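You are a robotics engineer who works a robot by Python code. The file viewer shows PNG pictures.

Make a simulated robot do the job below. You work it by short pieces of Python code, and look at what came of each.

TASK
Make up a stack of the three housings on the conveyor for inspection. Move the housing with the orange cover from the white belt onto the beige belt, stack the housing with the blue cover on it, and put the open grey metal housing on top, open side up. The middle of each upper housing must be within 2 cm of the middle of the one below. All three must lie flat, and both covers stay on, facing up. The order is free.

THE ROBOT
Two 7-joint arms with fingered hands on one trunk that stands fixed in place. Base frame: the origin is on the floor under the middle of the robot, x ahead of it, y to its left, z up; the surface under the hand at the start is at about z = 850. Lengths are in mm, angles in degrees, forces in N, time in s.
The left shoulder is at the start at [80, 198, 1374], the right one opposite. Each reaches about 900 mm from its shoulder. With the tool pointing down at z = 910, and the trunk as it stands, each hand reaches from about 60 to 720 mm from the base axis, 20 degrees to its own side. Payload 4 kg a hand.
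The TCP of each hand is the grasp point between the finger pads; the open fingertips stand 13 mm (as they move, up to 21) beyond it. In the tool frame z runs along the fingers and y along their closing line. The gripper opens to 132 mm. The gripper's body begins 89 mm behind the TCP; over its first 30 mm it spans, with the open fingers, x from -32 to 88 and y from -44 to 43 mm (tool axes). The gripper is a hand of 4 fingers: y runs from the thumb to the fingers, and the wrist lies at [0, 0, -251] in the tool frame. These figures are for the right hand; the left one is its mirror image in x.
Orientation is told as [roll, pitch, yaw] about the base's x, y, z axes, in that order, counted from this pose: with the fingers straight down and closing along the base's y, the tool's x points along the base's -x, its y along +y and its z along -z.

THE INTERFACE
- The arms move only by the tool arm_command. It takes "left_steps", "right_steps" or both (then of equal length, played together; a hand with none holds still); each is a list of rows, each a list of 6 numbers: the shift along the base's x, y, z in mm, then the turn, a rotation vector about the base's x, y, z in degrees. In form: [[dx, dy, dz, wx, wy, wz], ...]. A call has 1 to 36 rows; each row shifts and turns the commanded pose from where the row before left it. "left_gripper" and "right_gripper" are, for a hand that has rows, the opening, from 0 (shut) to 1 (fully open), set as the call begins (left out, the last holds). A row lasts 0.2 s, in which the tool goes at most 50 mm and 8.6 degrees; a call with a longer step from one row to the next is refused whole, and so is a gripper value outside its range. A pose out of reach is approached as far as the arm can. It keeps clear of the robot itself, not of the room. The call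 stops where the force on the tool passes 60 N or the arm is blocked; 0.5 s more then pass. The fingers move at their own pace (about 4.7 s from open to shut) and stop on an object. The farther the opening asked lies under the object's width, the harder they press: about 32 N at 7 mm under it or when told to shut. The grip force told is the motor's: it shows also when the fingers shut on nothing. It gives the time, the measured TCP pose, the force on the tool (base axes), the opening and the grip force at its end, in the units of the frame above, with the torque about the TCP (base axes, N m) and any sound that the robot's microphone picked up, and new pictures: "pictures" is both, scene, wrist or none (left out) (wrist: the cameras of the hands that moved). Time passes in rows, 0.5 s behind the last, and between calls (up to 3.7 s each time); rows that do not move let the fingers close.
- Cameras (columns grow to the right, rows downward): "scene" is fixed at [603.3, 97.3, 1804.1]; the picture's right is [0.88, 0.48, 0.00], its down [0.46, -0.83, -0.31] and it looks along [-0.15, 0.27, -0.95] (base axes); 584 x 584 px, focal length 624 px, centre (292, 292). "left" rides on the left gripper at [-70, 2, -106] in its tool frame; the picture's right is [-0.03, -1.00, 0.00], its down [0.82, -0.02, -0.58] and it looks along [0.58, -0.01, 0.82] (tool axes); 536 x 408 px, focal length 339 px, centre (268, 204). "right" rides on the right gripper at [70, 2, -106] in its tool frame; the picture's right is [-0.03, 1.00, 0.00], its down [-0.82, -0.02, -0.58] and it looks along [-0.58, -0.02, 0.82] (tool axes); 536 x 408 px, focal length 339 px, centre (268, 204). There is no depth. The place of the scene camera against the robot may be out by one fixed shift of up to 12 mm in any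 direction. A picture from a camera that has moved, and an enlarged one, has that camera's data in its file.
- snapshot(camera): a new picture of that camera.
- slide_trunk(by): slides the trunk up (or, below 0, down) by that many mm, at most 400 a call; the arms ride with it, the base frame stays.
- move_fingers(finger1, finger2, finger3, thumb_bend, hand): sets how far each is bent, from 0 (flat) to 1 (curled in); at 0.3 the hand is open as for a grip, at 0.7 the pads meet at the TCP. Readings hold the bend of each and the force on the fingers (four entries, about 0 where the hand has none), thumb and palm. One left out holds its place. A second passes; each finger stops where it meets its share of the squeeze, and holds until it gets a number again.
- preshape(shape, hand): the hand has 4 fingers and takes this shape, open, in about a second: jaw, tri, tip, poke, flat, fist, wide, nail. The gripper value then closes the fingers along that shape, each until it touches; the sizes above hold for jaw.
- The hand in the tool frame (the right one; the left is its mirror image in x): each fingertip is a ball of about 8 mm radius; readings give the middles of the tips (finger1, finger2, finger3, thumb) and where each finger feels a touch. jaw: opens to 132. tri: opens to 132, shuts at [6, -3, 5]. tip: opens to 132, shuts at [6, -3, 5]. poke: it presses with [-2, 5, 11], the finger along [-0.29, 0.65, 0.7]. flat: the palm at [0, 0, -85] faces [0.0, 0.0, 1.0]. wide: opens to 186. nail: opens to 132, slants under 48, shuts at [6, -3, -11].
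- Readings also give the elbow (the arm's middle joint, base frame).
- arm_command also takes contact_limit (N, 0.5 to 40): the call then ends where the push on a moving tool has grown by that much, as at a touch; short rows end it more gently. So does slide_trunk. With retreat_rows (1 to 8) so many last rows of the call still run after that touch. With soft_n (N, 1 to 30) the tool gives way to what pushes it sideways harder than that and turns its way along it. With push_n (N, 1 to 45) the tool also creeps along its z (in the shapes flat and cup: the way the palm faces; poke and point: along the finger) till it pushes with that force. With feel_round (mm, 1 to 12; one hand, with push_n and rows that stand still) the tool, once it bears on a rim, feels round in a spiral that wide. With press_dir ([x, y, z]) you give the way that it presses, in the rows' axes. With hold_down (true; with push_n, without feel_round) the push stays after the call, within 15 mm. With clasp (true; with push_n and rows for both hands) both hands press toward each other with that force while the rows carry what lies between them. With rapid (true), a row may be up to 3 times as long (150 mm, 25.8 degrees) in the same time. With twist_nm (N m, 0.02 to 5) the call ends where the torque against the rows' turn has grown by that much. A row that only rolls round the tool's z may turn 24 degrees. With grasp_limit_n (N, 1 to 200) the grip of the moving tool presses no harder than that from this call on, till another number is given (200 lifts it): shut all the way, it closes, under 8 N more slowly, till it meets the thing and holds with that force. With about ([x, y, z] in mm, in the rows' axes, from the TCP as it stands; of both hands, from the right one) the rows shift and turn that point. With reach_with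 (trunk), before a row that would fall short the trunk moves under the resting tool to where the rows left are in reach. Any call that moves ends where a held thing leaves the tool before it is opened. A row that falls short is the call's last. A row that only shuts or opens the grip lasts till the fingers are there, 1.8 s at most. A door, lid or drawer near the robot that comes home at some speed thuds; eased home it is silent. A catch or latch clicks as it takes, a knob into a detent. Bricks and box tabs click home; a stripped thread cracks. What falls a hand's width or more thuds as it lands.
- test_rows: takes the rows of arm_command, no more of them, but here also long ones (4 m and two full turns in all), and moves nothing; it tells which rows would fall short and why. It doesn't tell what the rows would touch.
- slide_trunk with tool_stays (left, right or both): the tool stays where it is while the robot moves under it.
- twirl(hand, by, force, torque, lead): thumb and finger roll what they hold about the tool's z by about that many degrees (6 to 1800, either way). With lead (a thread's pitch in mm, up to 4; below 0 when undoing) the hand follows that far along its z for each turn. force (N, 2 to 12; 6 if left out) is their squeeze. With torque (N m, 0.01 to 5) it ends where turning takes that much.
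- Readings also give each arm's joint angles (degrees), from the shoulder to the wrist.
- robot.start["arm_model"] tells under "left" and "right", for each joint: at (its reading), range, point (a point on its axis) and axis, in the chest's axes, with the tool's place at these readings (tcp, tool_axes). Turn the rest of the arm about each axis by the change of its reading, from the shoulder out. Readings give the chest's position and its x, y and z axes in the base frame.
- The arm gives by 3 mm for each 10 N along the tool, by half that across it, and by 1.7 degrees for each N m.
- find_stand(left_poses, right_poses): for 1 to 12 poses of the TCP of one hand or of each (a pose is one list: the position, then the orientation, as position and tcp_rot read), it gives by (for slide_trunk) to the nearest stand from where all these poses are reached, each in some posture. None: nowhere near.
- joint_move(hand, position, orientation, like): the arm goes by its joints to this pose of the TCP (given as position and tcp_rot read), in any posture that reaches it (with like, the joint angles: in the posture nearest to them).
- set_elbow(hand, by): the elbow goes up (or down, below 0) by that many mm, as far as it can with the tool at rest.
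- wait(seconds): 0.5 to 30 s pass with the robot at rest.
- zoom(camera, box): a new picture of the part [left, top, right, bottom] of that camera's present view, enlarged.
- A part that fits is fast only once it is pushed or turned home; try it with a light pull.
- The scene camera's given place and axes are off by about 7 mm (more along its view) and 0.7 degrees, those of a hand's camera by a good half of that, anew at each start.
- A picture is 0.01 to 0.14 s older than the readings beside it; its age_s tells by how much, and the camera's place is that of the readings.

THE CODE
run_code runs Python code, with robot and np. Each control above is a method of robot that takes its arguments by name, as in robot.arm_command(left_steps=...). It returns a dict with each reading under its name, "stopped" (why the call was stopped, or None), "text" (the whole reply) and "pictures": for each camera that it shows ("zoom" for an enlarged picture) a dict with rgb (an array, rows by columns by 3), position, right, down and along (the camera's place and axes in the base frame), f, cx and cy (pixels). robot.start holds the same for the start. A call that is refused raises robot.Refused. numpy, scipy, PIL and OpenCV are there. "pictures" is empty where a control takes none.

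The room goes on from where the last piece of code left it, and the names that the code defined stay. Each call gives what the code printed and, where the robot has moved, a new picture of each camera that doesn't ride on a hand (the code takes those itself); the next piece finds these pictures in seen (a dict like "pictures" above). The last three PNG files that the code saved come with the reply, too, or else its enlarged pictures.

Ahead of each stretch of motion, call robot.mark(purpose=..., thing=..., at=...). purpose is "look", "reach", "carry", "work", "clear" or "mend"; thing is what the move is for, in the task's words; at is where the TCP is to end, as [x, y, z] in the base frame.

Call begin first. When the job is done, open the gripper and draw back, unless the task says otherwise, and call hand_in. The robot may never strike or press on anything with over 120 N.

Request:
begin()

```text
The code runs in /workdir/runs/start0.
clock: 0.0
left_position: [390.9, 418.7, 1006.1]
left_tcp_rot: [0.0, 0.0, 0.0]
left_ft_force: [-0.3, 0.1, 0.2]
left_torque: [0.0, -0.01, -0.02]
left_grip_width: 131.7
left_gripper_force: 0.0
left_shape: jaw
left_bend: [0.3, 0.3, 0.3, 0.3]
left_finger forces: [0.0, 0.0, 0.1, 0.0, 0.0, 0.1]
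left_fingertips: [[-17.7, 74.7, 5.2], [18.3, 74.0, 4.8], [17.9, -74.0, 4.8], [-18.6, -73.9, 5.2]]
left_joint angles: [35.4, -28.3, 88.1, 53.5, 60.9, -148.9, 115.4]
left_elbow: [148.9, 245.1, 1169.2]
right_position: [634.1, 47.9, 1069.6]
right_tcp_rot: [0.0, 0.0, 0.0]
right_ft_force: [0.1, -0.3, -0.5]
right_torque: [0.0, -0.01, -0.01]
right_grip_width: 131.7
right_gripper_force: 0.1
right_shape: jaw
right_bend: [0.3, 0.3, 0.3, 0.3]
right_finger forces: [0.0, 0.0, 0.1, 0.0, 0.0, 0.1]
right_fingertips: [[17.4, 74.0, 4.2], [-18.3, 73.9, 5.2], [-17.4, -74.1, 5.1], [18.3, -74.1, 4.9]]
right_joint angles: [-23.9, 54.7, 12.2, 44.7, 122.0, 145.3, 55.9]
right_elbow: [360.2, -74.1, 1243.0]
trunk travel left (down, up): [-783.0, 57.0]
chest position: [3.6, 1.1, 1373.0]
chest axes: [[1.0, -0.0002, -0.0026], [0.0002, 1.0, -0.0013], [0.0026, 0.0013, 1.0]]
at 0 s; pictures: scene
```

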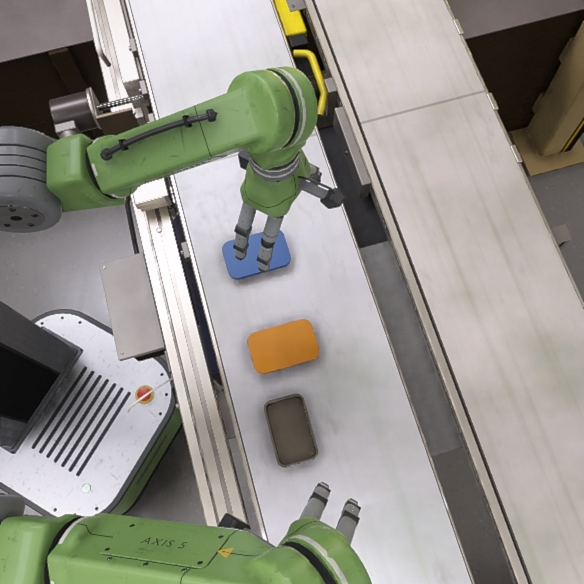

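```python
from PIL import Image
import json
print(robot.start.keys())
print(json.dumps(robot.start['arm_model'],default=lambda x: np.array(x).tolist()))
P={}
for c in ['scene','left','right']:
    r=robot.snapshot(camera=c)
    p=r['pictures'][c]; P[c]=p
    print(c,{k:v for k,v in p.items() if k!='rgb'})
    im=Image.fromarray(p['rgb']); im=im.resize((im.width*2,im.height*2),Image.LANCZOS); im.save(f'{c}0.png')
```

```text
dict_keys(['stopped', 'text', 'clock', 'left_position', 'left_tcp_rot', 'left_ft_force', 'left_torque', 'left_grip_width', 'left_gripper_force', 'left_shape', 'left_bend', 'left_finger forces', 'left_fingertips', 'left_joint angles', 'left_elbow', 'right_position', 'right_tcp_rot', 'right_ft_force', 'right_torque', 'right_grip_width', 'right_gripper_force', 'right_shape', 'right_bend', 'right_finger forces', 'right_fingertips', 'right_joint angles', 'right_elbow', 'trunk travel left (down, up)', 'chest position', 'chest axes', 'pictures', 'arm_model'])
{"left": {"at": [35.44, -28.32, 88.06, 53.5, 60.92, -148.92, 115.44], "range": [[-107.0, 107.0], [-66.0, 124.0], [-26.0, 95.0], [2.0, 147.0], [-164.0, 164.0], [-164.0, 164.0], [-172.0, 172.0]], "point": [[76.2, 195.7, 100.6], [76.4, 195.8, 0.6], [11.9, 149.8, -147.5], [145.0, 244.5, -200.5], [229.7, 304.8, -194.8], [384.8, 415.2, -112.4], [385.1, 415.4, -182.4]], "axis": [[-0.0026, -0.0013, 1.0], [0.5799, -0.8147, 0.0005], [0.5799, -0.8147, 0.0005], [0.5799, -0.8147, 0.0005], [-0.7475, -0.5323, -0.3973], [-0.3749, -0.7832, 0.496], [-0.0049, -0.003, 1.0]], "slides": [false, false, false, false, false, false, false], "tcp": [386.0, 416.0, -363.7], "tool_axes": [[-1.0, 0.0007, -0.0049], [0.0007, 1.0, 0.003], [0.0049, 0.003, -1.0]]}, "right": {"at": [-23.9, 54.75, 12.19, 44.67, 122.0, 145.29, 55.93], "range":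 [[-107.0, 107.0], [-66.0, 124.0], [-26.0, 95.0], [2.0, 147.0], [-164.0, 164.0], [-164.0, 164.0], [-172.0, 172.0]], "point": [[76.2, -199.4, 100.1], [76.4, -199.3, 0.1], [202.1, -143.6, -96.5], [356.3, -75.2, -128.6], [451.5, -33.1, -125.8], [627.6, 45.0, -48.9], [627.9, 45.1, -118.9]], "axis": [[0.0026, 0.0013, -1.0], [0.4051, -0.9143, -0.0001], [0.4051, -0.9143, -0.0001], [0.4051, -0.9143, -0.0001], [0.8491, 0.3762, 0.3709], [0.4877, 0.7181, -0.4964], [0.0045, 0.0022, -1.0]], "slides": [false, false, false, false, false, false, false], "tcp": [628.8, 45.5, -300.2], "tool_axes": [[-1.0, 0.0005, -0.0045], [0.0005, 1.0, 0.0022], [0.0045, 0.0022, -1.0]]}}
scene {'position': array([ 603.3,   97.3, 1804.1]), 'right': array([0.8763, 0.4817, 0.    ]), 'down': array([ 0.4586, -0.8342, -0.3064]), 'along': array([-0.1476,  0.2685, -0.9519]), 'f': 624.4, 'cx': 292.0, 'cy': 292.0, 'age_s': 0.039}
left {'position': array([ 460.5,  420.6, 1111.7]), 'right': array([ 2.500e-02, -9.997e-01, -3.000e-04]), 'down': array([-0.8158, -0.0205,  0.5779]), 'along': array([-0.5778, -0.0142, -0.8161]), 'f': 338.7, 'cx': 268.0, 'cy': 204.0, 'age_s': 0.03}
right {'position': array([ 564.4,   49.3, 1174.9]), 'right': array([ 0.0248,  0.9997, -0.    ]), 'down': array([ 0.8169, -0.0202,  0.5765]), 'along': array([ 0.5763, -0.0143, -0.8171]), 'f': 338.7, 'cx': 268.0, 'cy': 204.0, 'age_s': 0.026}
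at 0 s; pictures: scene0.png, left0.png, right0.png
```

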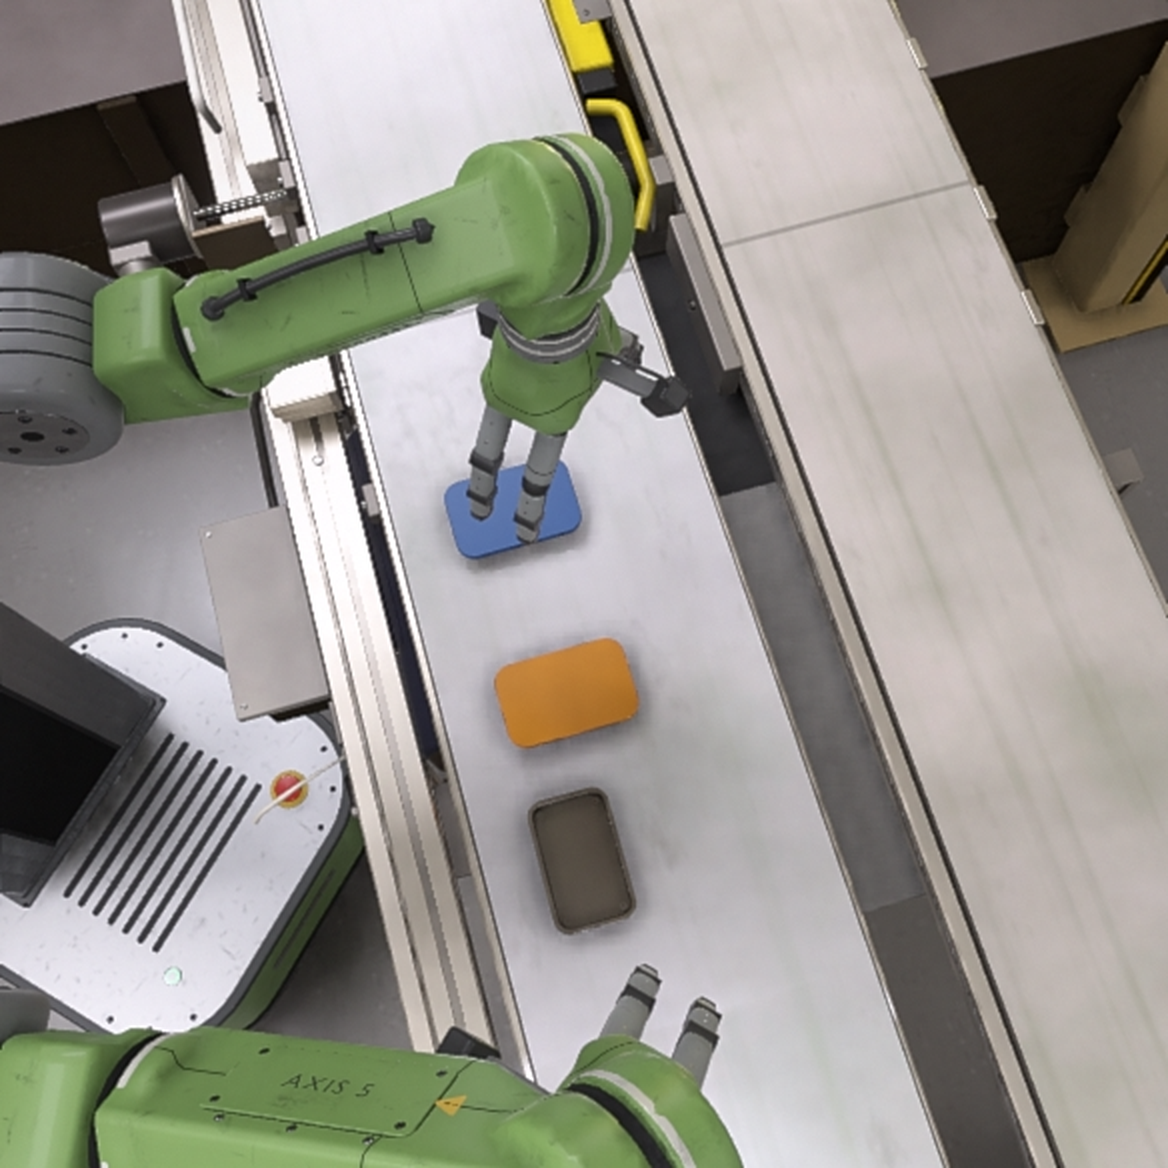

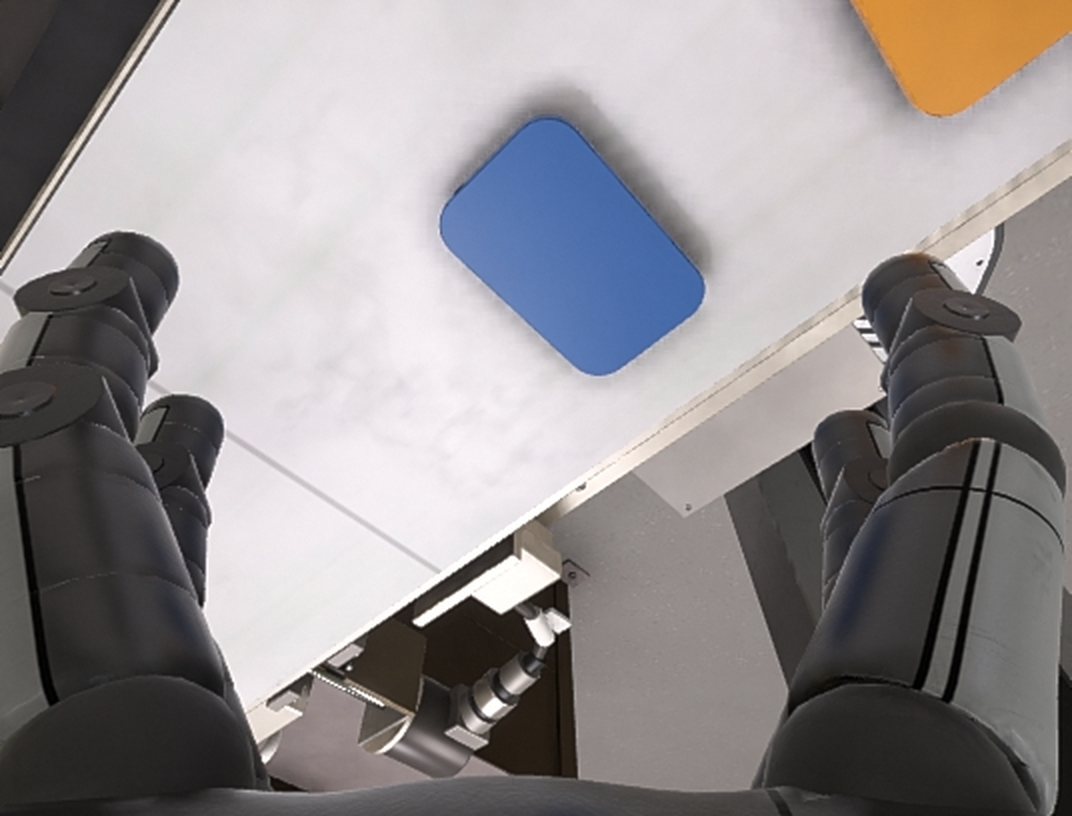

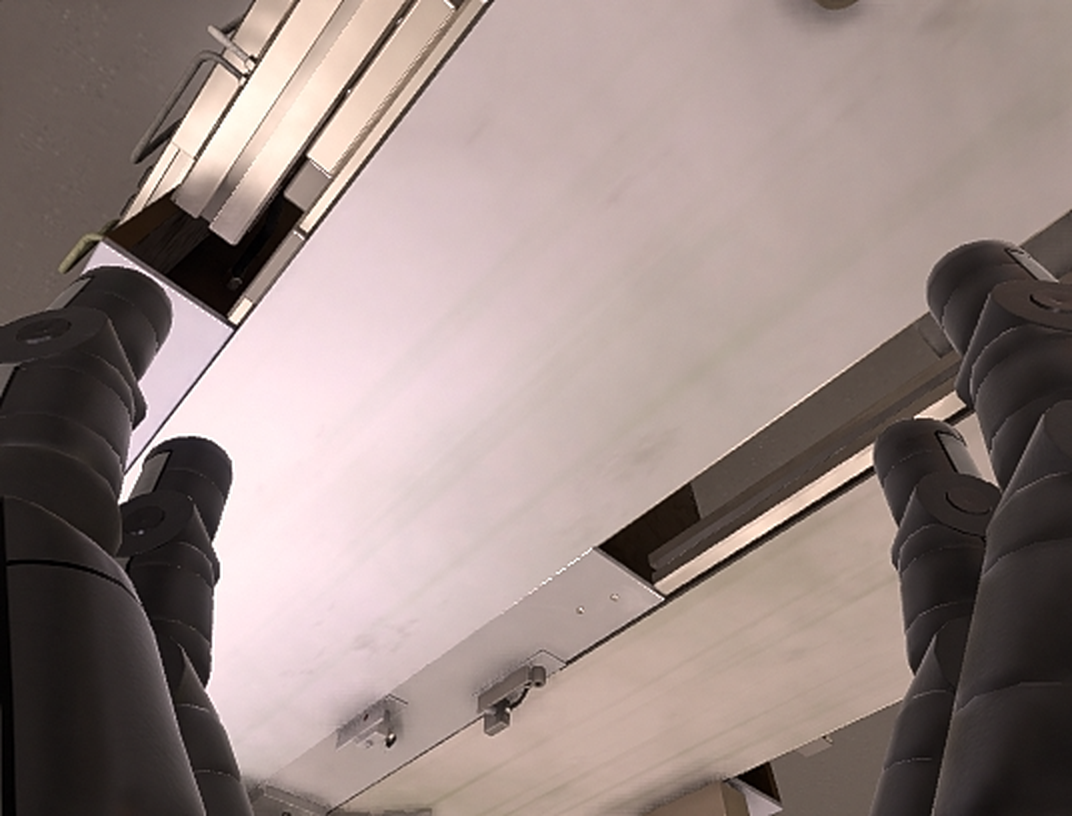

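```python
Z={}
for n,b in dict(blue=[206,205,306,305],orange=[233,296,333,396],grey=[241,380,341,480]).items():
    r=robot.zoom(camera='scene',box=b); p=r['pictures']['zoom']; Z[n]=p
    print(n,p['rgb'].shape,{k:v for k,v in p.items() if k!='rgb'})
    Image.fromarray(p['rgb']).save(f'z_{n}.png')
```

```text
blue (584, 584, 3) {'position': array([ 603.3,   97.3, 1804.1]), 'right': array([0.8763, 0.4817, 0.    ]), 'down': array([ 0.4586, -0.8342, -0.3064]), 'along': array([-0.1476,  0.2685, -0.9519]), 'f': 3646.7, 'cx': 502.2, 'cy': 508.1, 'age_s': 0.039}
orange (584, 584, 3) {'position': array([ 603.3,   97.3, 1804.1]), 'right': array([0.8763, 0.4817, 0.    ]), 'down': array([ 0.4586, -0.8342, -0.3064]), 'along': array([-0.1476,  0.2685, -0.9519]), 'f': 3646.7, 'cx': 344.6, 'cy': -23.4, 'age_s': 0.039}
grey (584, 584, 3) {'position': array([ 603.3,   97.3, 1804.1]), 'right': array([0.8763, 0.4817, 0.    ]), 'down': array([ 0.4586, -0.8342, -0.3064]), 'along': array([-0.1476,  0.2685, -0.9519]), 'f': 3646.7, 'cx': 297.8, 'cy': -513.9, 'age_s': 0.039}
at 0 s; pictures: z_blue.png, z_orange.png, z_grey.png
```

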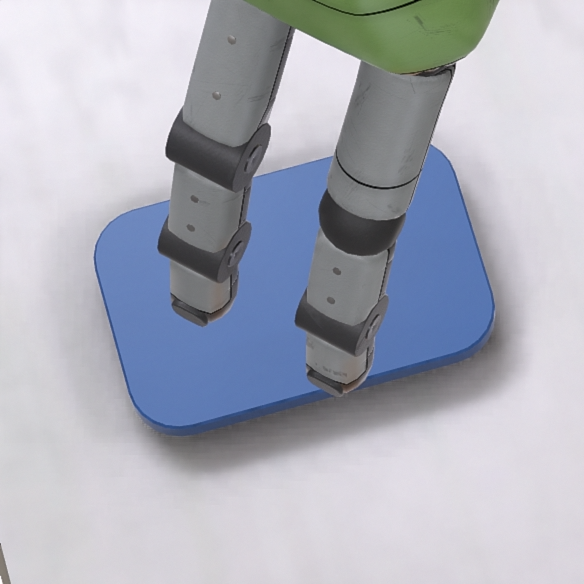

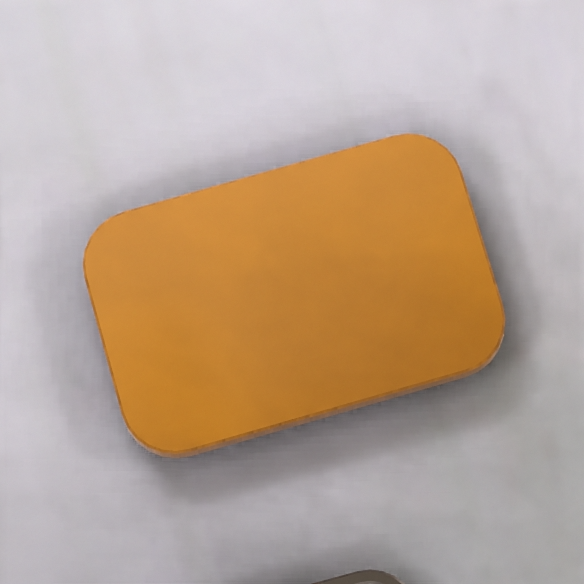

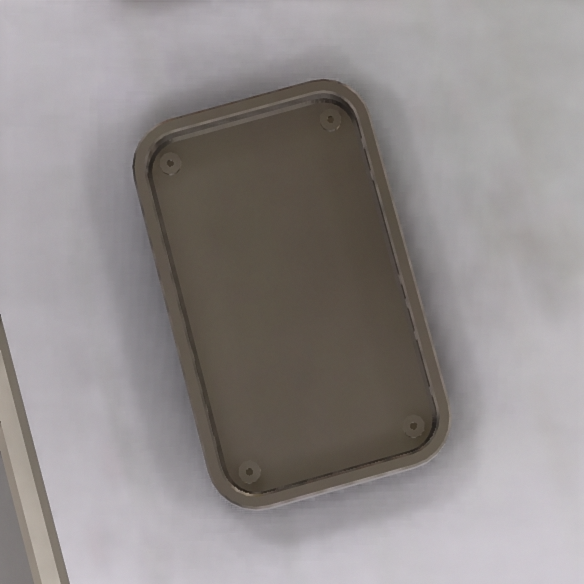

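```python
import cv2
from scipy.optimize import least_squares
from scipy.spatial.transform import Rotation as Rot
def ray(p,u,v):
    d=np.array(p['along'])+np.array(p['right'])*(u-p['cx'])/p['f']+np.array(p['down'])*(v-p['cy'])/p['f']
    return d/np.linalg.norm(d)
def hit(p,u,v,z):
    d=ray(p,u,v); o=np.array(p['position']); return o+d*(z-o[2])/d[2]
def proj(p,X):
    X=np.atleast_2d(X)-np.array(p['position'])
    a=X@np.array(p['along'])
    return np.stack([p['cx']+p['f']*(X@np.array(p['right']))/a,p['cy']+p['f']*(X@np.array(p['down']))/a],1)
def tri(obs):
    A=np.zeros((3,3));b=np.zeros(3)
    for p,u,v in obs:
        d=ray(p,u,v);M=np.eye(3)-np.outer(d,d);A+=M;b+=M@np.array(p['position'])
    X=np.linalg.solve(A,b)
    return X,[np.linalg.norm(np.cross(X-np.array(p['position']),ray(p,u,v))) for p,u,v in obs]
for n,b in dict(lblue=[200,40,380,200],lorange=[400,0,536,104]).items():
    r=robot.zoom(camera='left',box=b); p=r['pictures']['zoom']; Z[n]=p
    print(n,p['rgb'].shape,{k:v for k,v in p.items() if k!='rgb'})
    Image.fromarray(p['rgb']).save(f'z_{n}.png')
r=robot.zoom(camera='scene',box=[300,60,584,344]); p=r['pictures']['zoom']; Z['beige']=p
Image.fromarray(p['rgb']).resize((1168,1168),Image.LANCZOS).save('z_beige.png')
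```

```text
lblue (408, 536, 3) {'position': array([ 460.5,  420.6, 1111.7]), 'right': array([ 2.500e-02, -9.997e-01, -3.000e-04]), 'down': array([-0.8158, -0.0205,  0.5779]), 'along': array([-0.5778, -0.0142, -0.8161]), 'f': 863.7, 'cx': 211.9, 'cy': 418.2, 'age_s': 0.03}
lorange (408, 536, 3) {'position': array([ 460.5,  420.6, 1111.7]), 'right': array([ 2.500e-02, -9.997e-01, -3.000e-04]), 'down': array([-0.8158, -0.0205,  0.5779]), 'along': array([-0.5778, -0.0142, -0.8161]), 'f': 1328.8, 'cx': -515.4, 'cy': 800.3, 'age_s': 0.03}
at 0 s; pictures: z_lblue.png, z_lorange.png, z_beige.png
```

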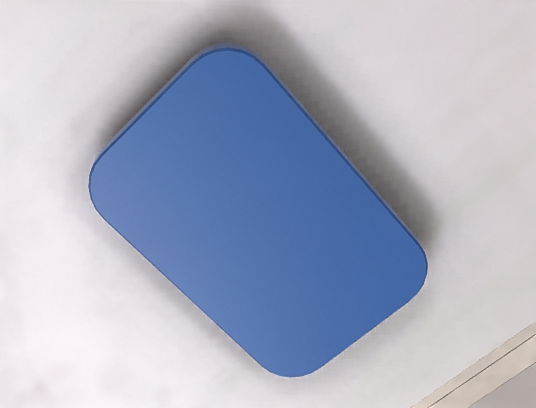

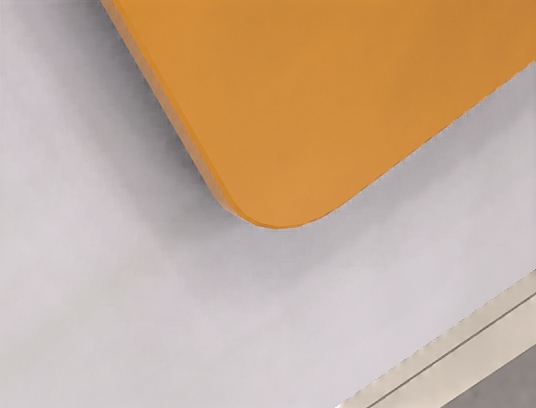

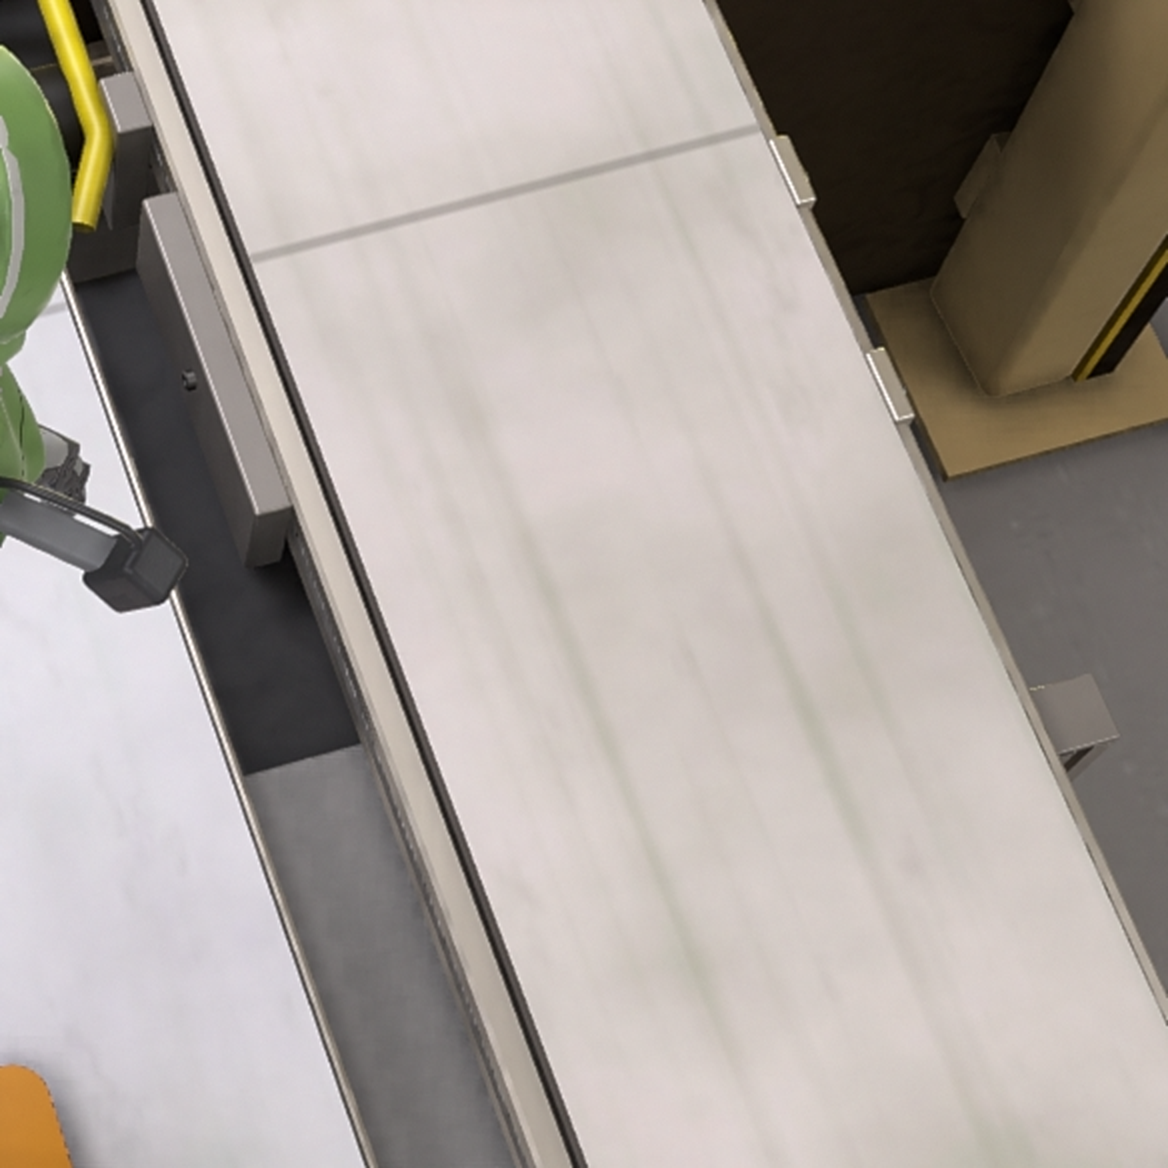

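```python
def tipsbase(r,h):
    R=Rot.from_euler('xyz',r[h+'_tcp_rot'],degrees=True).as_matrix()@np.diag([-1,1,-1])
    return np.array(r[h+'_position'])+np.array(r[h+'_fingertips'])@R.T
s=robot.start
print(proj(Z['blue'],tipsbase(s,'left')))
print(proj(P['scene'],tipsbase(s,'right')))
print(proj(P['left'],tipsbase(s,'left'))*2)
print(proj(P['right'],tipsbase(s,'right'))*2)
def mask(p,col):
    hsv=cv2.cvtColor(p['rgb'],cv2.COLOR_RGB2HSV)
    if col=='blue': m=(hsv[...,0]>100)&(hsv[...,0]<120)&(hsv[...,1]>75)&(hsv[...,2]>70)
    else: m=(hsv[...,0]>8)&(hsv[...,0]<24)&(hsv[...,1]>120)&(hsv[...,2]>90)
    m=cv2.morphologyEx(m.astype(np.uint8),cv2.MORPH_OPEN,np.ones((3,3),np.uint8))
    return m
def contour(m):
    cs,_=cv2.findContours(m,cv2.RETR_EXTERNAL,cv2.CHAIN_APPROX_NONE)
    return max(cs,key=cv2.contourArea)[:,0,:].astype(float)
def rect_at(p,c,z):
    pts=np.array([hit(p,u+.5,v+.5,z)[:2] for u,v in c],np.float32)
    (x,y),(w,h),a=cv2.minAreaRect(pts)
    if w<h: w,h,a=h,w,a+90
    a=(a+90)%180-90
    return np.round([x,y,w,h,a],1)
for z in [850,860,870,880,890,900]:
    print(z,'blue L',rect_at(Z['lblue'],contour(mask(Z['lblue'],'blue')),z),'S',rect_at(Z['blue'],contour(mask(Z['blue'],'blue')),z),'orange',rect_at(Z['orange'],contour(mask(Z['orange'],'orange')),z))
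r=robot.zoom(camera='scene',box=[285,464,385,564]); p=r['pictures']['zoom']; Z['rt']=p
im=p['rgb'].copy()
for u,v in proj(p,tipsbase(s,'right')): cv2.circle(im,(int(u),int(v)),int(8*p['f']/720),(255,0,0),1)
im2=Z['blue']['rgb'].copy()
for u,v in proj(Z['blue'],tipsbase(s,'left')): cv2.circle(im2,(int(u),int(v)),int(8*p['f']/860),(255,0,0),1)
Image.fromarray(np.hstack([im,im2])).save('tips.png')
```

```text
[[ 584.02167163 -195.6394351 ]
 [ 455.03075774 -256.65644494]
 [ 153.64667674  229.6483621 ]
 [ 287.51841753  299.2110993 ]]
[[312.81249262 478.98729903]
 [340.66659569 495.02026774]
 [275.77052974 622.88829433]
 [246.68803987 605.03396312]]
[[115.85256482 276.4460598 ]
 [176.41732172 439.1456131 ]
 [888.35236147 451.67571331]
 [953.38584588 291.12255545]]
[[958.03839269 283.06336458]
 [897.33554368 440.52015779]
 [184.96813419 451.24139164]
 [119.71368531 295.70463164]]
850 blue L [349.4 401.4 105.8  68.5  44.8] S [361.3 384.4  72.9  69.8  45. ] orange [486.2 282.1 105.4  68.2  45. ]
860 blue L [353.6 402.1 101.7  65.9  44.8] S [363.9 381.4  72.1  69.1  45. ] orange [487.4 280.2 104.3  67.5  45. ]
870 blue L [357.9 402.9  97.7  63.3  44.8] S [366.4 378.4  71.3  68.3  45. ] orange [488.7 278.3 103.2  66.8  45. ]
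880 blue L [362.1 403.6  93.7  60.7  44.8] S [368.9 375.4  70.6  67.6  45. ] orange [489.9 276.3 102.1  66.1  45. ]
890 blue L [366.4 404.3  89.6  58.   44.8] S [371.5 372.4  69.8  66.9  45. ] orange [491.1 274.4 101.   65.4  45. ]
900 blue L [370.6 405.1  85.6  55.4  44.8] S [374.  369.4  69.   66.1  45. ] orange [492.3 272.4  99.8  64.6  45. ]
at 0 s; pictures: tips.png
```

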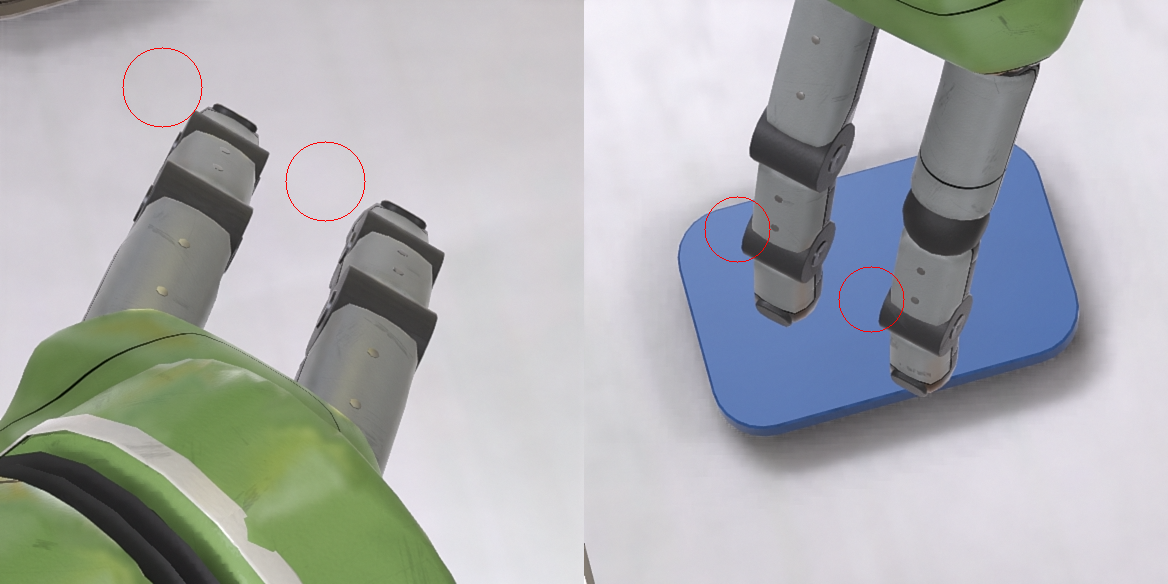

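```python
for z in [800,850,900]:
    print(z)
    for n,(u,v) in dict(bn1=(252,260),bn2=(585,1166),bf1=(762,128),bf2=(1166,1030),w1=(65,290),w2=(362,1166)).items():
        X=hit(Z['beige'],u/2,v/2,z); print(n,X.round(),round((X[0]+X[1])/2**.5),round((X[1]-X[0])/2**.5))
ims=[]
for cam in ['left','right']:
    row=[]
    for n,b in dict(a=[0,100,200,252],b=[336,100,536,252]).items():
        p=robot.zoom(camera=cam,box=b)['pictures']['zoom']; Z[cam+'tip'+n]=p
        row.append(np.clip(255*(p['rgb']/255.)**0.6,0,255).astype(np.uint8))
        print(cam,n,p['f'],p['cx'],p['cy'])
    ims.append(np.hstack(row))
Image.fromarray(np.vstack(ims)).save('tips2.png')
```

```text
800
bn1 [402. 730. 800.] 800 232
bn2 [707. 422. 800.] 798 -202
bf1 [575. 905. 800.] 1046 233
bf2 [891. 587. 800.] 1045 -215
w1 [335. 676. 800.] 715 241
w2 [629. 379. 800.] 713 -177
850
bn1 [412. 698. 850.] 785 203
bn2 [702. 405. 850.] 783 -210
bf1 [577. 864. 850.] 1019 203
bf2 [876. 563. 850.] 1018 -222
w1 [349. 647. 850.] 704 211
w2 [628. 365. 850.] 702 -186
900
bn1 [422. 667. 900.] 770 173
bn2 [697. 389. 900.] 768 -217
bf1 [578. 824. 900.] 991 174
bf2 [862. 538. 900.] 990 -229
w1 [362. 618. 900.] 693 181
w2 [626. 351. 900.] 691 -195
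left a 907.7 718.2 279.0
left b 907.7 -182.2 279.0
right a 907.7 718.2 279.0
right b 907.7 -182.2 279.0
at 0 s; pictures: tips2.png
```

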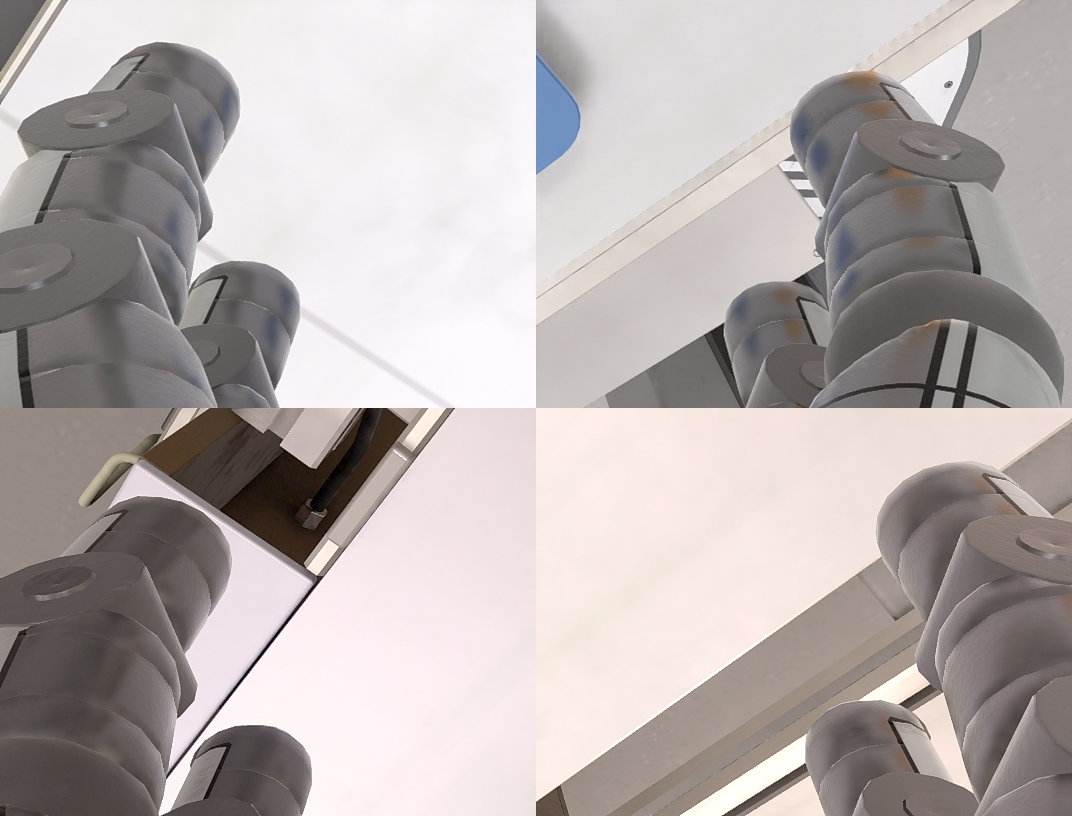

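```python
p=robot.zoom(camera='right',box=[280,190,450,319])['pictures']['zoom']; Z['rgap']=p
Image.fromarray(p['rgb']).resize((1072,816),Image.LANCZOS).save('a.png')
p=robot.zoom(camera='scene',box=[410,400,510,500])['pictures']['zoom']; Z['sgap']=p
Image.fromarray(p['rgb']).resize((1168,1168),Image.LANCZOS).save('b.png')
p=robot.zoom(camera='right',box=[280,279,450,408])['pictures']['zoom']; Z['rfar']=p
Image.fromarray(p['rgb']).resize((1072,816),Image.LANCZOS).save('c.png')
```

```text
at 0 s; pictures: a.png, b.png, c.png
```

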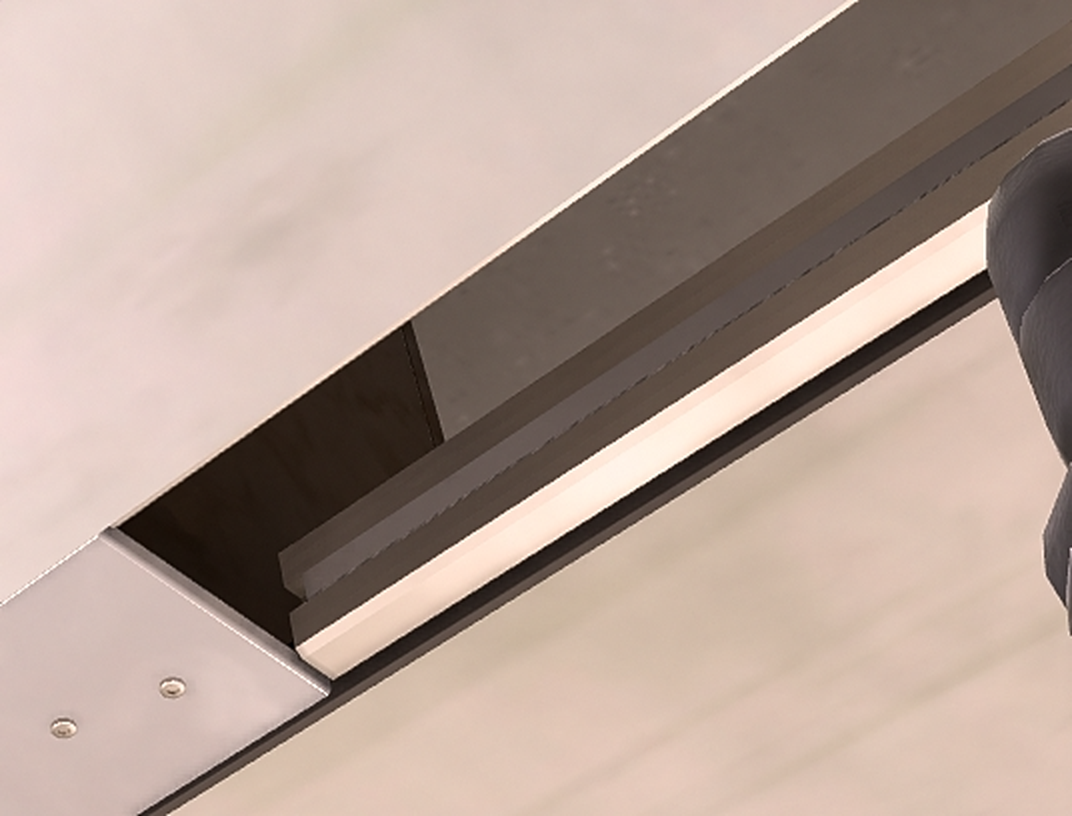

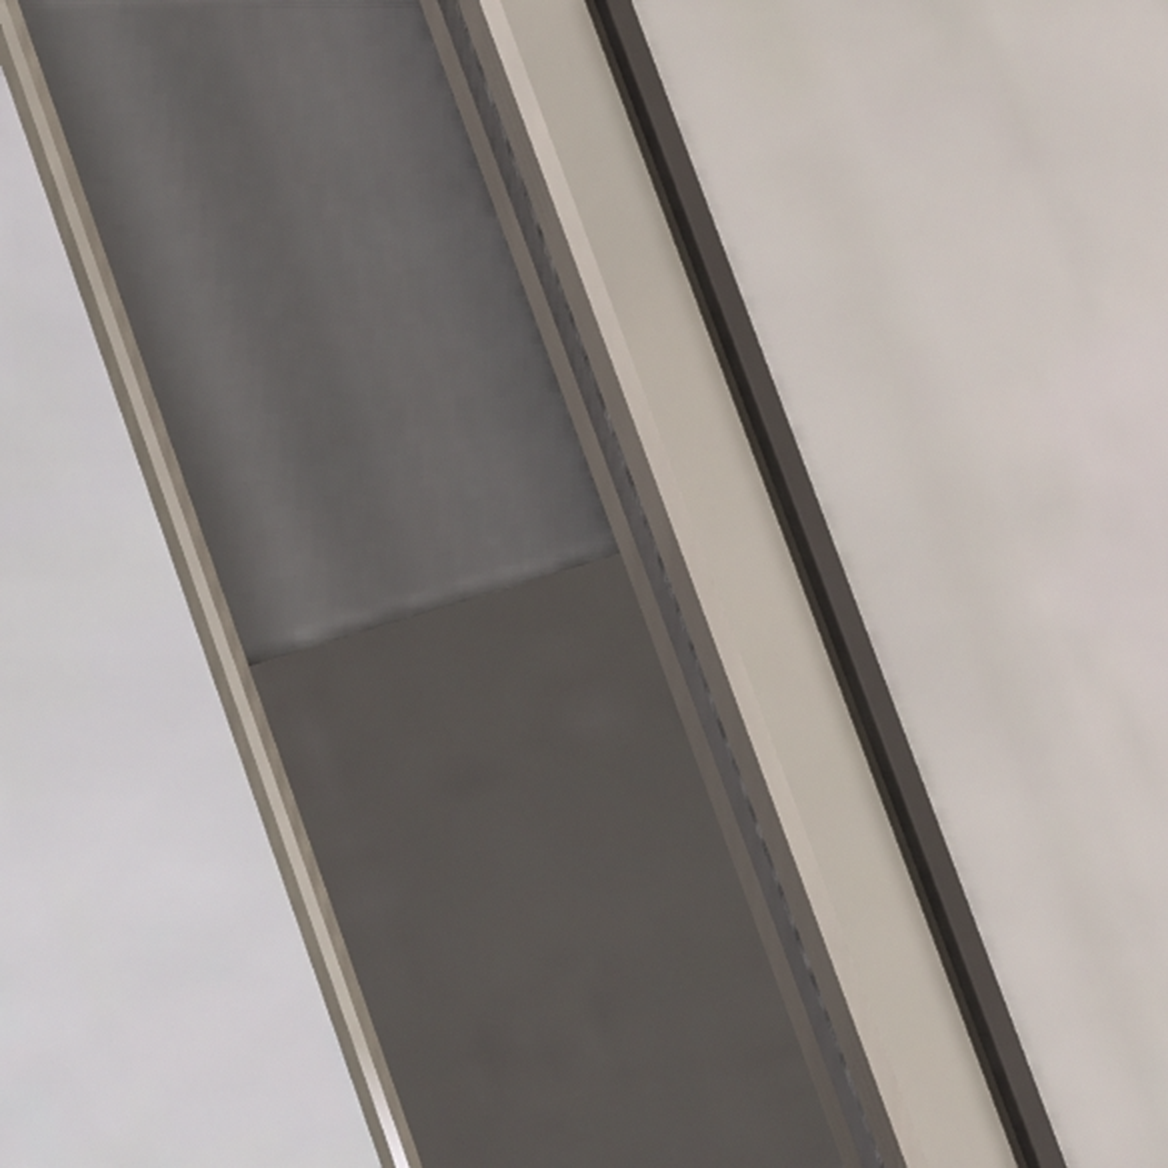

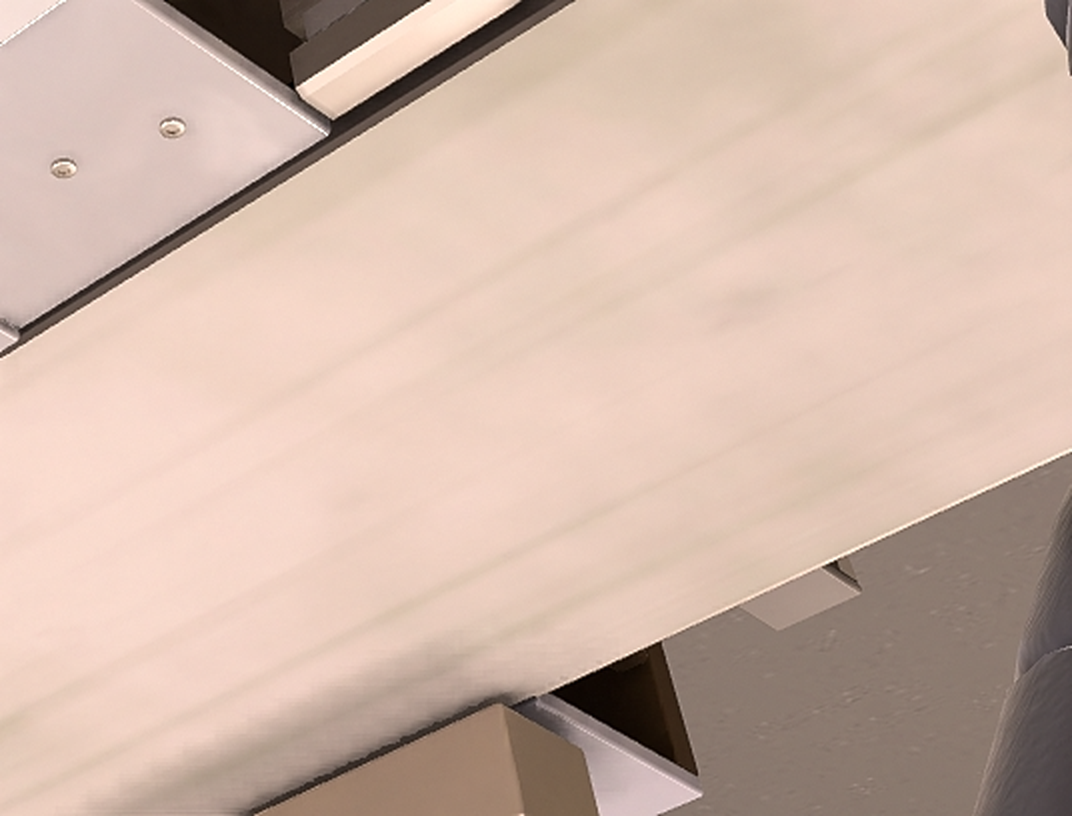

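```python
def corr(p,c):
    # c: 6 numbers, shift (mm) and turn (deg) in the camera's own axes
    R=np.stack([p['right'],p['down'],p['along']],1)
    R2=R@Rot.from_rotvec(np.radians(c[3:6])).as_matrix()
    q=dict(p); q['position']=np.array(p['position'])+R@np.array(c[:3]); q['right'],q['down'],q['along']=R2.T
    return q
def rays(p,uv):
    uv=np.atleast_2d(np.array(uv,float))
    d=np.array(p['along'])+np.outer((uv[:,0]-p['cx'])/p['f'],p['right'])+np.outer((uv[:,1]-p['cy'])/p['f'],p['down'])
    return d/np.linalg.norm(d,axis=1)[:,None]
def hits(p,uv,z):
    d=rays(p,uv);o=np.array(p['position']);return o+d*((z-o[2])/d[:,2])[:,None]
def sdrr(X,x,y,a,L,W,r):
    a=np.radians(a);d=X[:,:2]-[x,y]
    q=np.abs(np.stack([d@[np.cos(a),np.sin(a)],d@[-np.sin(a),np.cos(a)]],1))-[L/2-r,W/2-r]
    return np.linalg.norm(np.maximum(q,0),axis=1)+np.minimum(q.max(1),0)-r
TL=tipsbase(s,'left');TR=tipsbase(s,'right')
A=lambda l,o=(0,0):np.array(l,float)-o
tipobs=[('left','lefttipa',TL[0],A([(239,100),(232,75),(215,57),(190,46),(160,42)])),
('left','lefttipa',TL[1],A([(299,305),(293,284),(275,268),(250,262)])),
('left','lefttipb',TL[3],A([(790,125),(797,101),(820,81),(850,72),(880,74)],(536,0))),
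('left','lefttipb',TL[2],A([(724,325),(731,303),(750,287),(775,282)],(536,0))),
('right','righttipa',TR[3],A([(231,565),(222,535),(200,512),(170,500),(135,497)],(0,408))),
('right','righttipa',TR[2],A([(312,775),(305,750),(285,732),(255,725)],(0,408))),
('right','righttipb',TR[0],A([(876,530),(885,498),(910,475),(945,463),(980,463)],(536,408))),
('right','righttipb',TR[1],A([(805,750),(813,725),(835,707),(865,700)],(536,408)))]
ptobs=[('blue',TL[2],(205,291)),('blue',TL[3],(340,361)),('rt',TR[0],(219,140)),('rt',TR[1],(387,238))]
rectobs=[('scene','blue',0,A([(95,258),(110,322),(133,400),(160,424),(200,421),(290,394),(400,361),(465,341),(493,310),(475,238),(455,175),(436,147),(325,157),(260,176),(160,203),(125,214),(102,232)])),
('left','lblue',0,A([(90,185),(104,219),(180,292),(260,364),(292,377),(325,366),(412,302),(426,268),(412,238),(340,153),(262,63),(228,49),(195,61),(150,106),(102,157)])),
('scene','orange',1,A([(84,265),(95,232),(125,211),(260,172),(395,135),(435,139),(459,170),(482,245),(503,320),(495,350),(470,368),(330,409),(190,450),(150,447),(125,418),(104,340)])),
('left','lorange',1,A([(115,0),(170,100),(228,200),(277,228),(328,212),(430,139),(535,61)]))]
lineobs=[('scene','sgap',0,A([(20,0),(248,665),(424,1166)])/2),('right','rgap',0,A([(118,527),(410,320),(858,0)])/2),('left',None,0,A([(158,0),(0,247)])/2),
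('scene','sgap',1,A([(634,0),(1066,1166)])/2),('scene','beige',1,A([(252,260),(585,1166)])/2),('right','rgap',1,A([(168,815),(996,298)])/2),
('scene','beige',2,A([(762,128),(1166,1030)])/2),('right','rfar',2,A([(550,693),(1070,447)])/2)]
ci=dict(scene=0,left=6,right=12)
def res0(x):
    out=[]
    C=lambda cam,n:corr(Z[n] if n else P[cam],x[ci[cam]:ci[cam]+6])
    out+=list(x[0:6]/[8,8,10,.5,.5,.5])+list(x[6:12]/[2.5,2.5,5,.3,.3,.3])+list(x[12:18]/[2.5,2.5,5,.3,.3,.3])
    rt=x[18]
    for cam,n,T,uv in tipobs:
        p=C(cam,n); out+=list((np.linalg.norm(np.cross(T-p['position'],rays(p,uv)),axis=1)-rt)/1.0)
    for n,T,uv in ptobs: out+=list((proj(C('scene',n),T)[0]-uv)/6)
    for cam,n,k,uv in rectobs:
        o=x[19+4*k:23+4*k]; out+=list(sdrr(hits(C(cam,n),uv,o[3]),*o[:3],*x[27:30])/0.5)
    th=np.radians(x[30])
    for cam,n,k,uv in lineobs:
        X=hits(C(cam,n),uv,x[32+2*k]); out+=list((X[:,:2]@[np.cos(th),np.sin(th)]-x[31+2*k])/0.8)
    return np.array(out)
x0=np.r_[np.zeros(18),8,360,402,45,870,488,278,45,870,100,65,12,45,700,850,780,850,1020,850]
sol=least_squares(res0,x0,loss='soft_l1'); x=sol.x; X0=x.copy()
sd=np.sqrt(np.diag(np.linalg.inv(sol.jac.T@sol.jac)))
np.set_printoptions(suppress=True,precision=2,linewidth=160)
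for a,b,n in [(0,6,'scene'),(6,12,'left'),(12,18,'right'),(18,19,'rt'),(19,23,'blue'),(23,27,'orange'),(27,30,'LWr'),(30,37,'lines')]: print(n,x[a:b],sd[a:b])
print(res0(x))
```

```text
scene [ -0.77 -11.06  -3.02   0.06  -0.77   0.33] [4.46 5.16 3.45 0.31 0.29 0.24]
left [ 2.75  0.81 -8.87 -0.02  0.08 -0.24] [0.94 1.06 1.32 0.25 0.27 0.2 ]
right [-1.89 -2.21  4.08  0.59 -0.05  0.55] [0.92 1.3  1.29 0.46 0.28 0.25]
rt [8.46] [0.7]
blue [354.86 398.74  45.24 861.23] [1.05 0.68 0.38 2.09]
orange [468.4  284.57  44.84 859.36] [0.89 0.76 0.42 2.08]
LWr [104.24  66.69  14.39] [0.52 0.4  0.57]
lines [  44.73  699.99  844.07  775.53  848.99 1009.66  847.24] [0.2  1.94 5.85 2.42 5.88 5.19 7.88]
[-0.1  -1.38 -0.3   0.13 -1.53  0.66  1.1   0.33 -1.77 -0.06  0.28 -0.81 -0.76 -0.88  0.82  1.96 -0.16  1.82 -0.13  0.42  0.54  0.34  0.34 -0.61 -0.28 -0.25
 -0.42 -0.04  0.27  0.   -0.33 -0.4   0.15  0.27  0.07 -0.35  0.03  0.08  0.08 -0.12  0.03  0.43  0.2  -0.27 -0.84  0.08  0.69  0.76  0.58  0.5  -0.15 -0.32
 -0.66 -0.82  0.16 -1.27 -0.08 -1.5   0.41  0.66 -0.45 -0.09 -0.59  0.22  0.16  0.49 -0.79 -1.66 -2.72 -2.86  0.21  0.2   0.2  -0.31 -0.38 -0.93 -0.45 -0.82
 -0.17 -0.37  0.01  1.26  0.09 -0.88  0.05  1.05 -1.09 -0.3   0.63  0.83  0.35  0.08  0.2  -0.75  0.2   0.1   0.62  1.04  0.4   0.87 -0.31 -0.41 -0.07  0.98
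  0.26  0.44  0.77  1.    0.03 -0.35 -0.17  0.35  0.12 -0.14 -0.6   0.14  0.25  0.09 -0.16  0.3  -0.14  0.17 -0.   -0.04 -0.21  0.48  0.32  0.09 -1.45 -0.45
  0.45  0.65 -0.65  0.84 -0.85]
at 0 s; pictures: none, as the robot has not moved
```

```python
p=robot.zoom(camera='scene',box=[160,80,330,250])['pictures']['zoom']; Z['sseam']=p
Image.fromarray(p['rgb']).resize((1168,1168),Image.LANCZOS).save('a.png')
p=robot.zoom(camera='left',box=[100,180,320,347])['pictures']['zoom']; Z['lseam']=p
Image.fromarray(p['rgb']).resize((1072,816),Image.LANCZOS).save('b.png')
p=robot.zoom(camera='right',box=[370,0,460,68])['pictures']['zoom']; Z['rgrey']=p
Image.fromarray(p['rgb']).resize((1072,816),Image.LANCZOS).save('c.png')
```

```text
at 0 s; pictures: a.png, b.png, c.png
```

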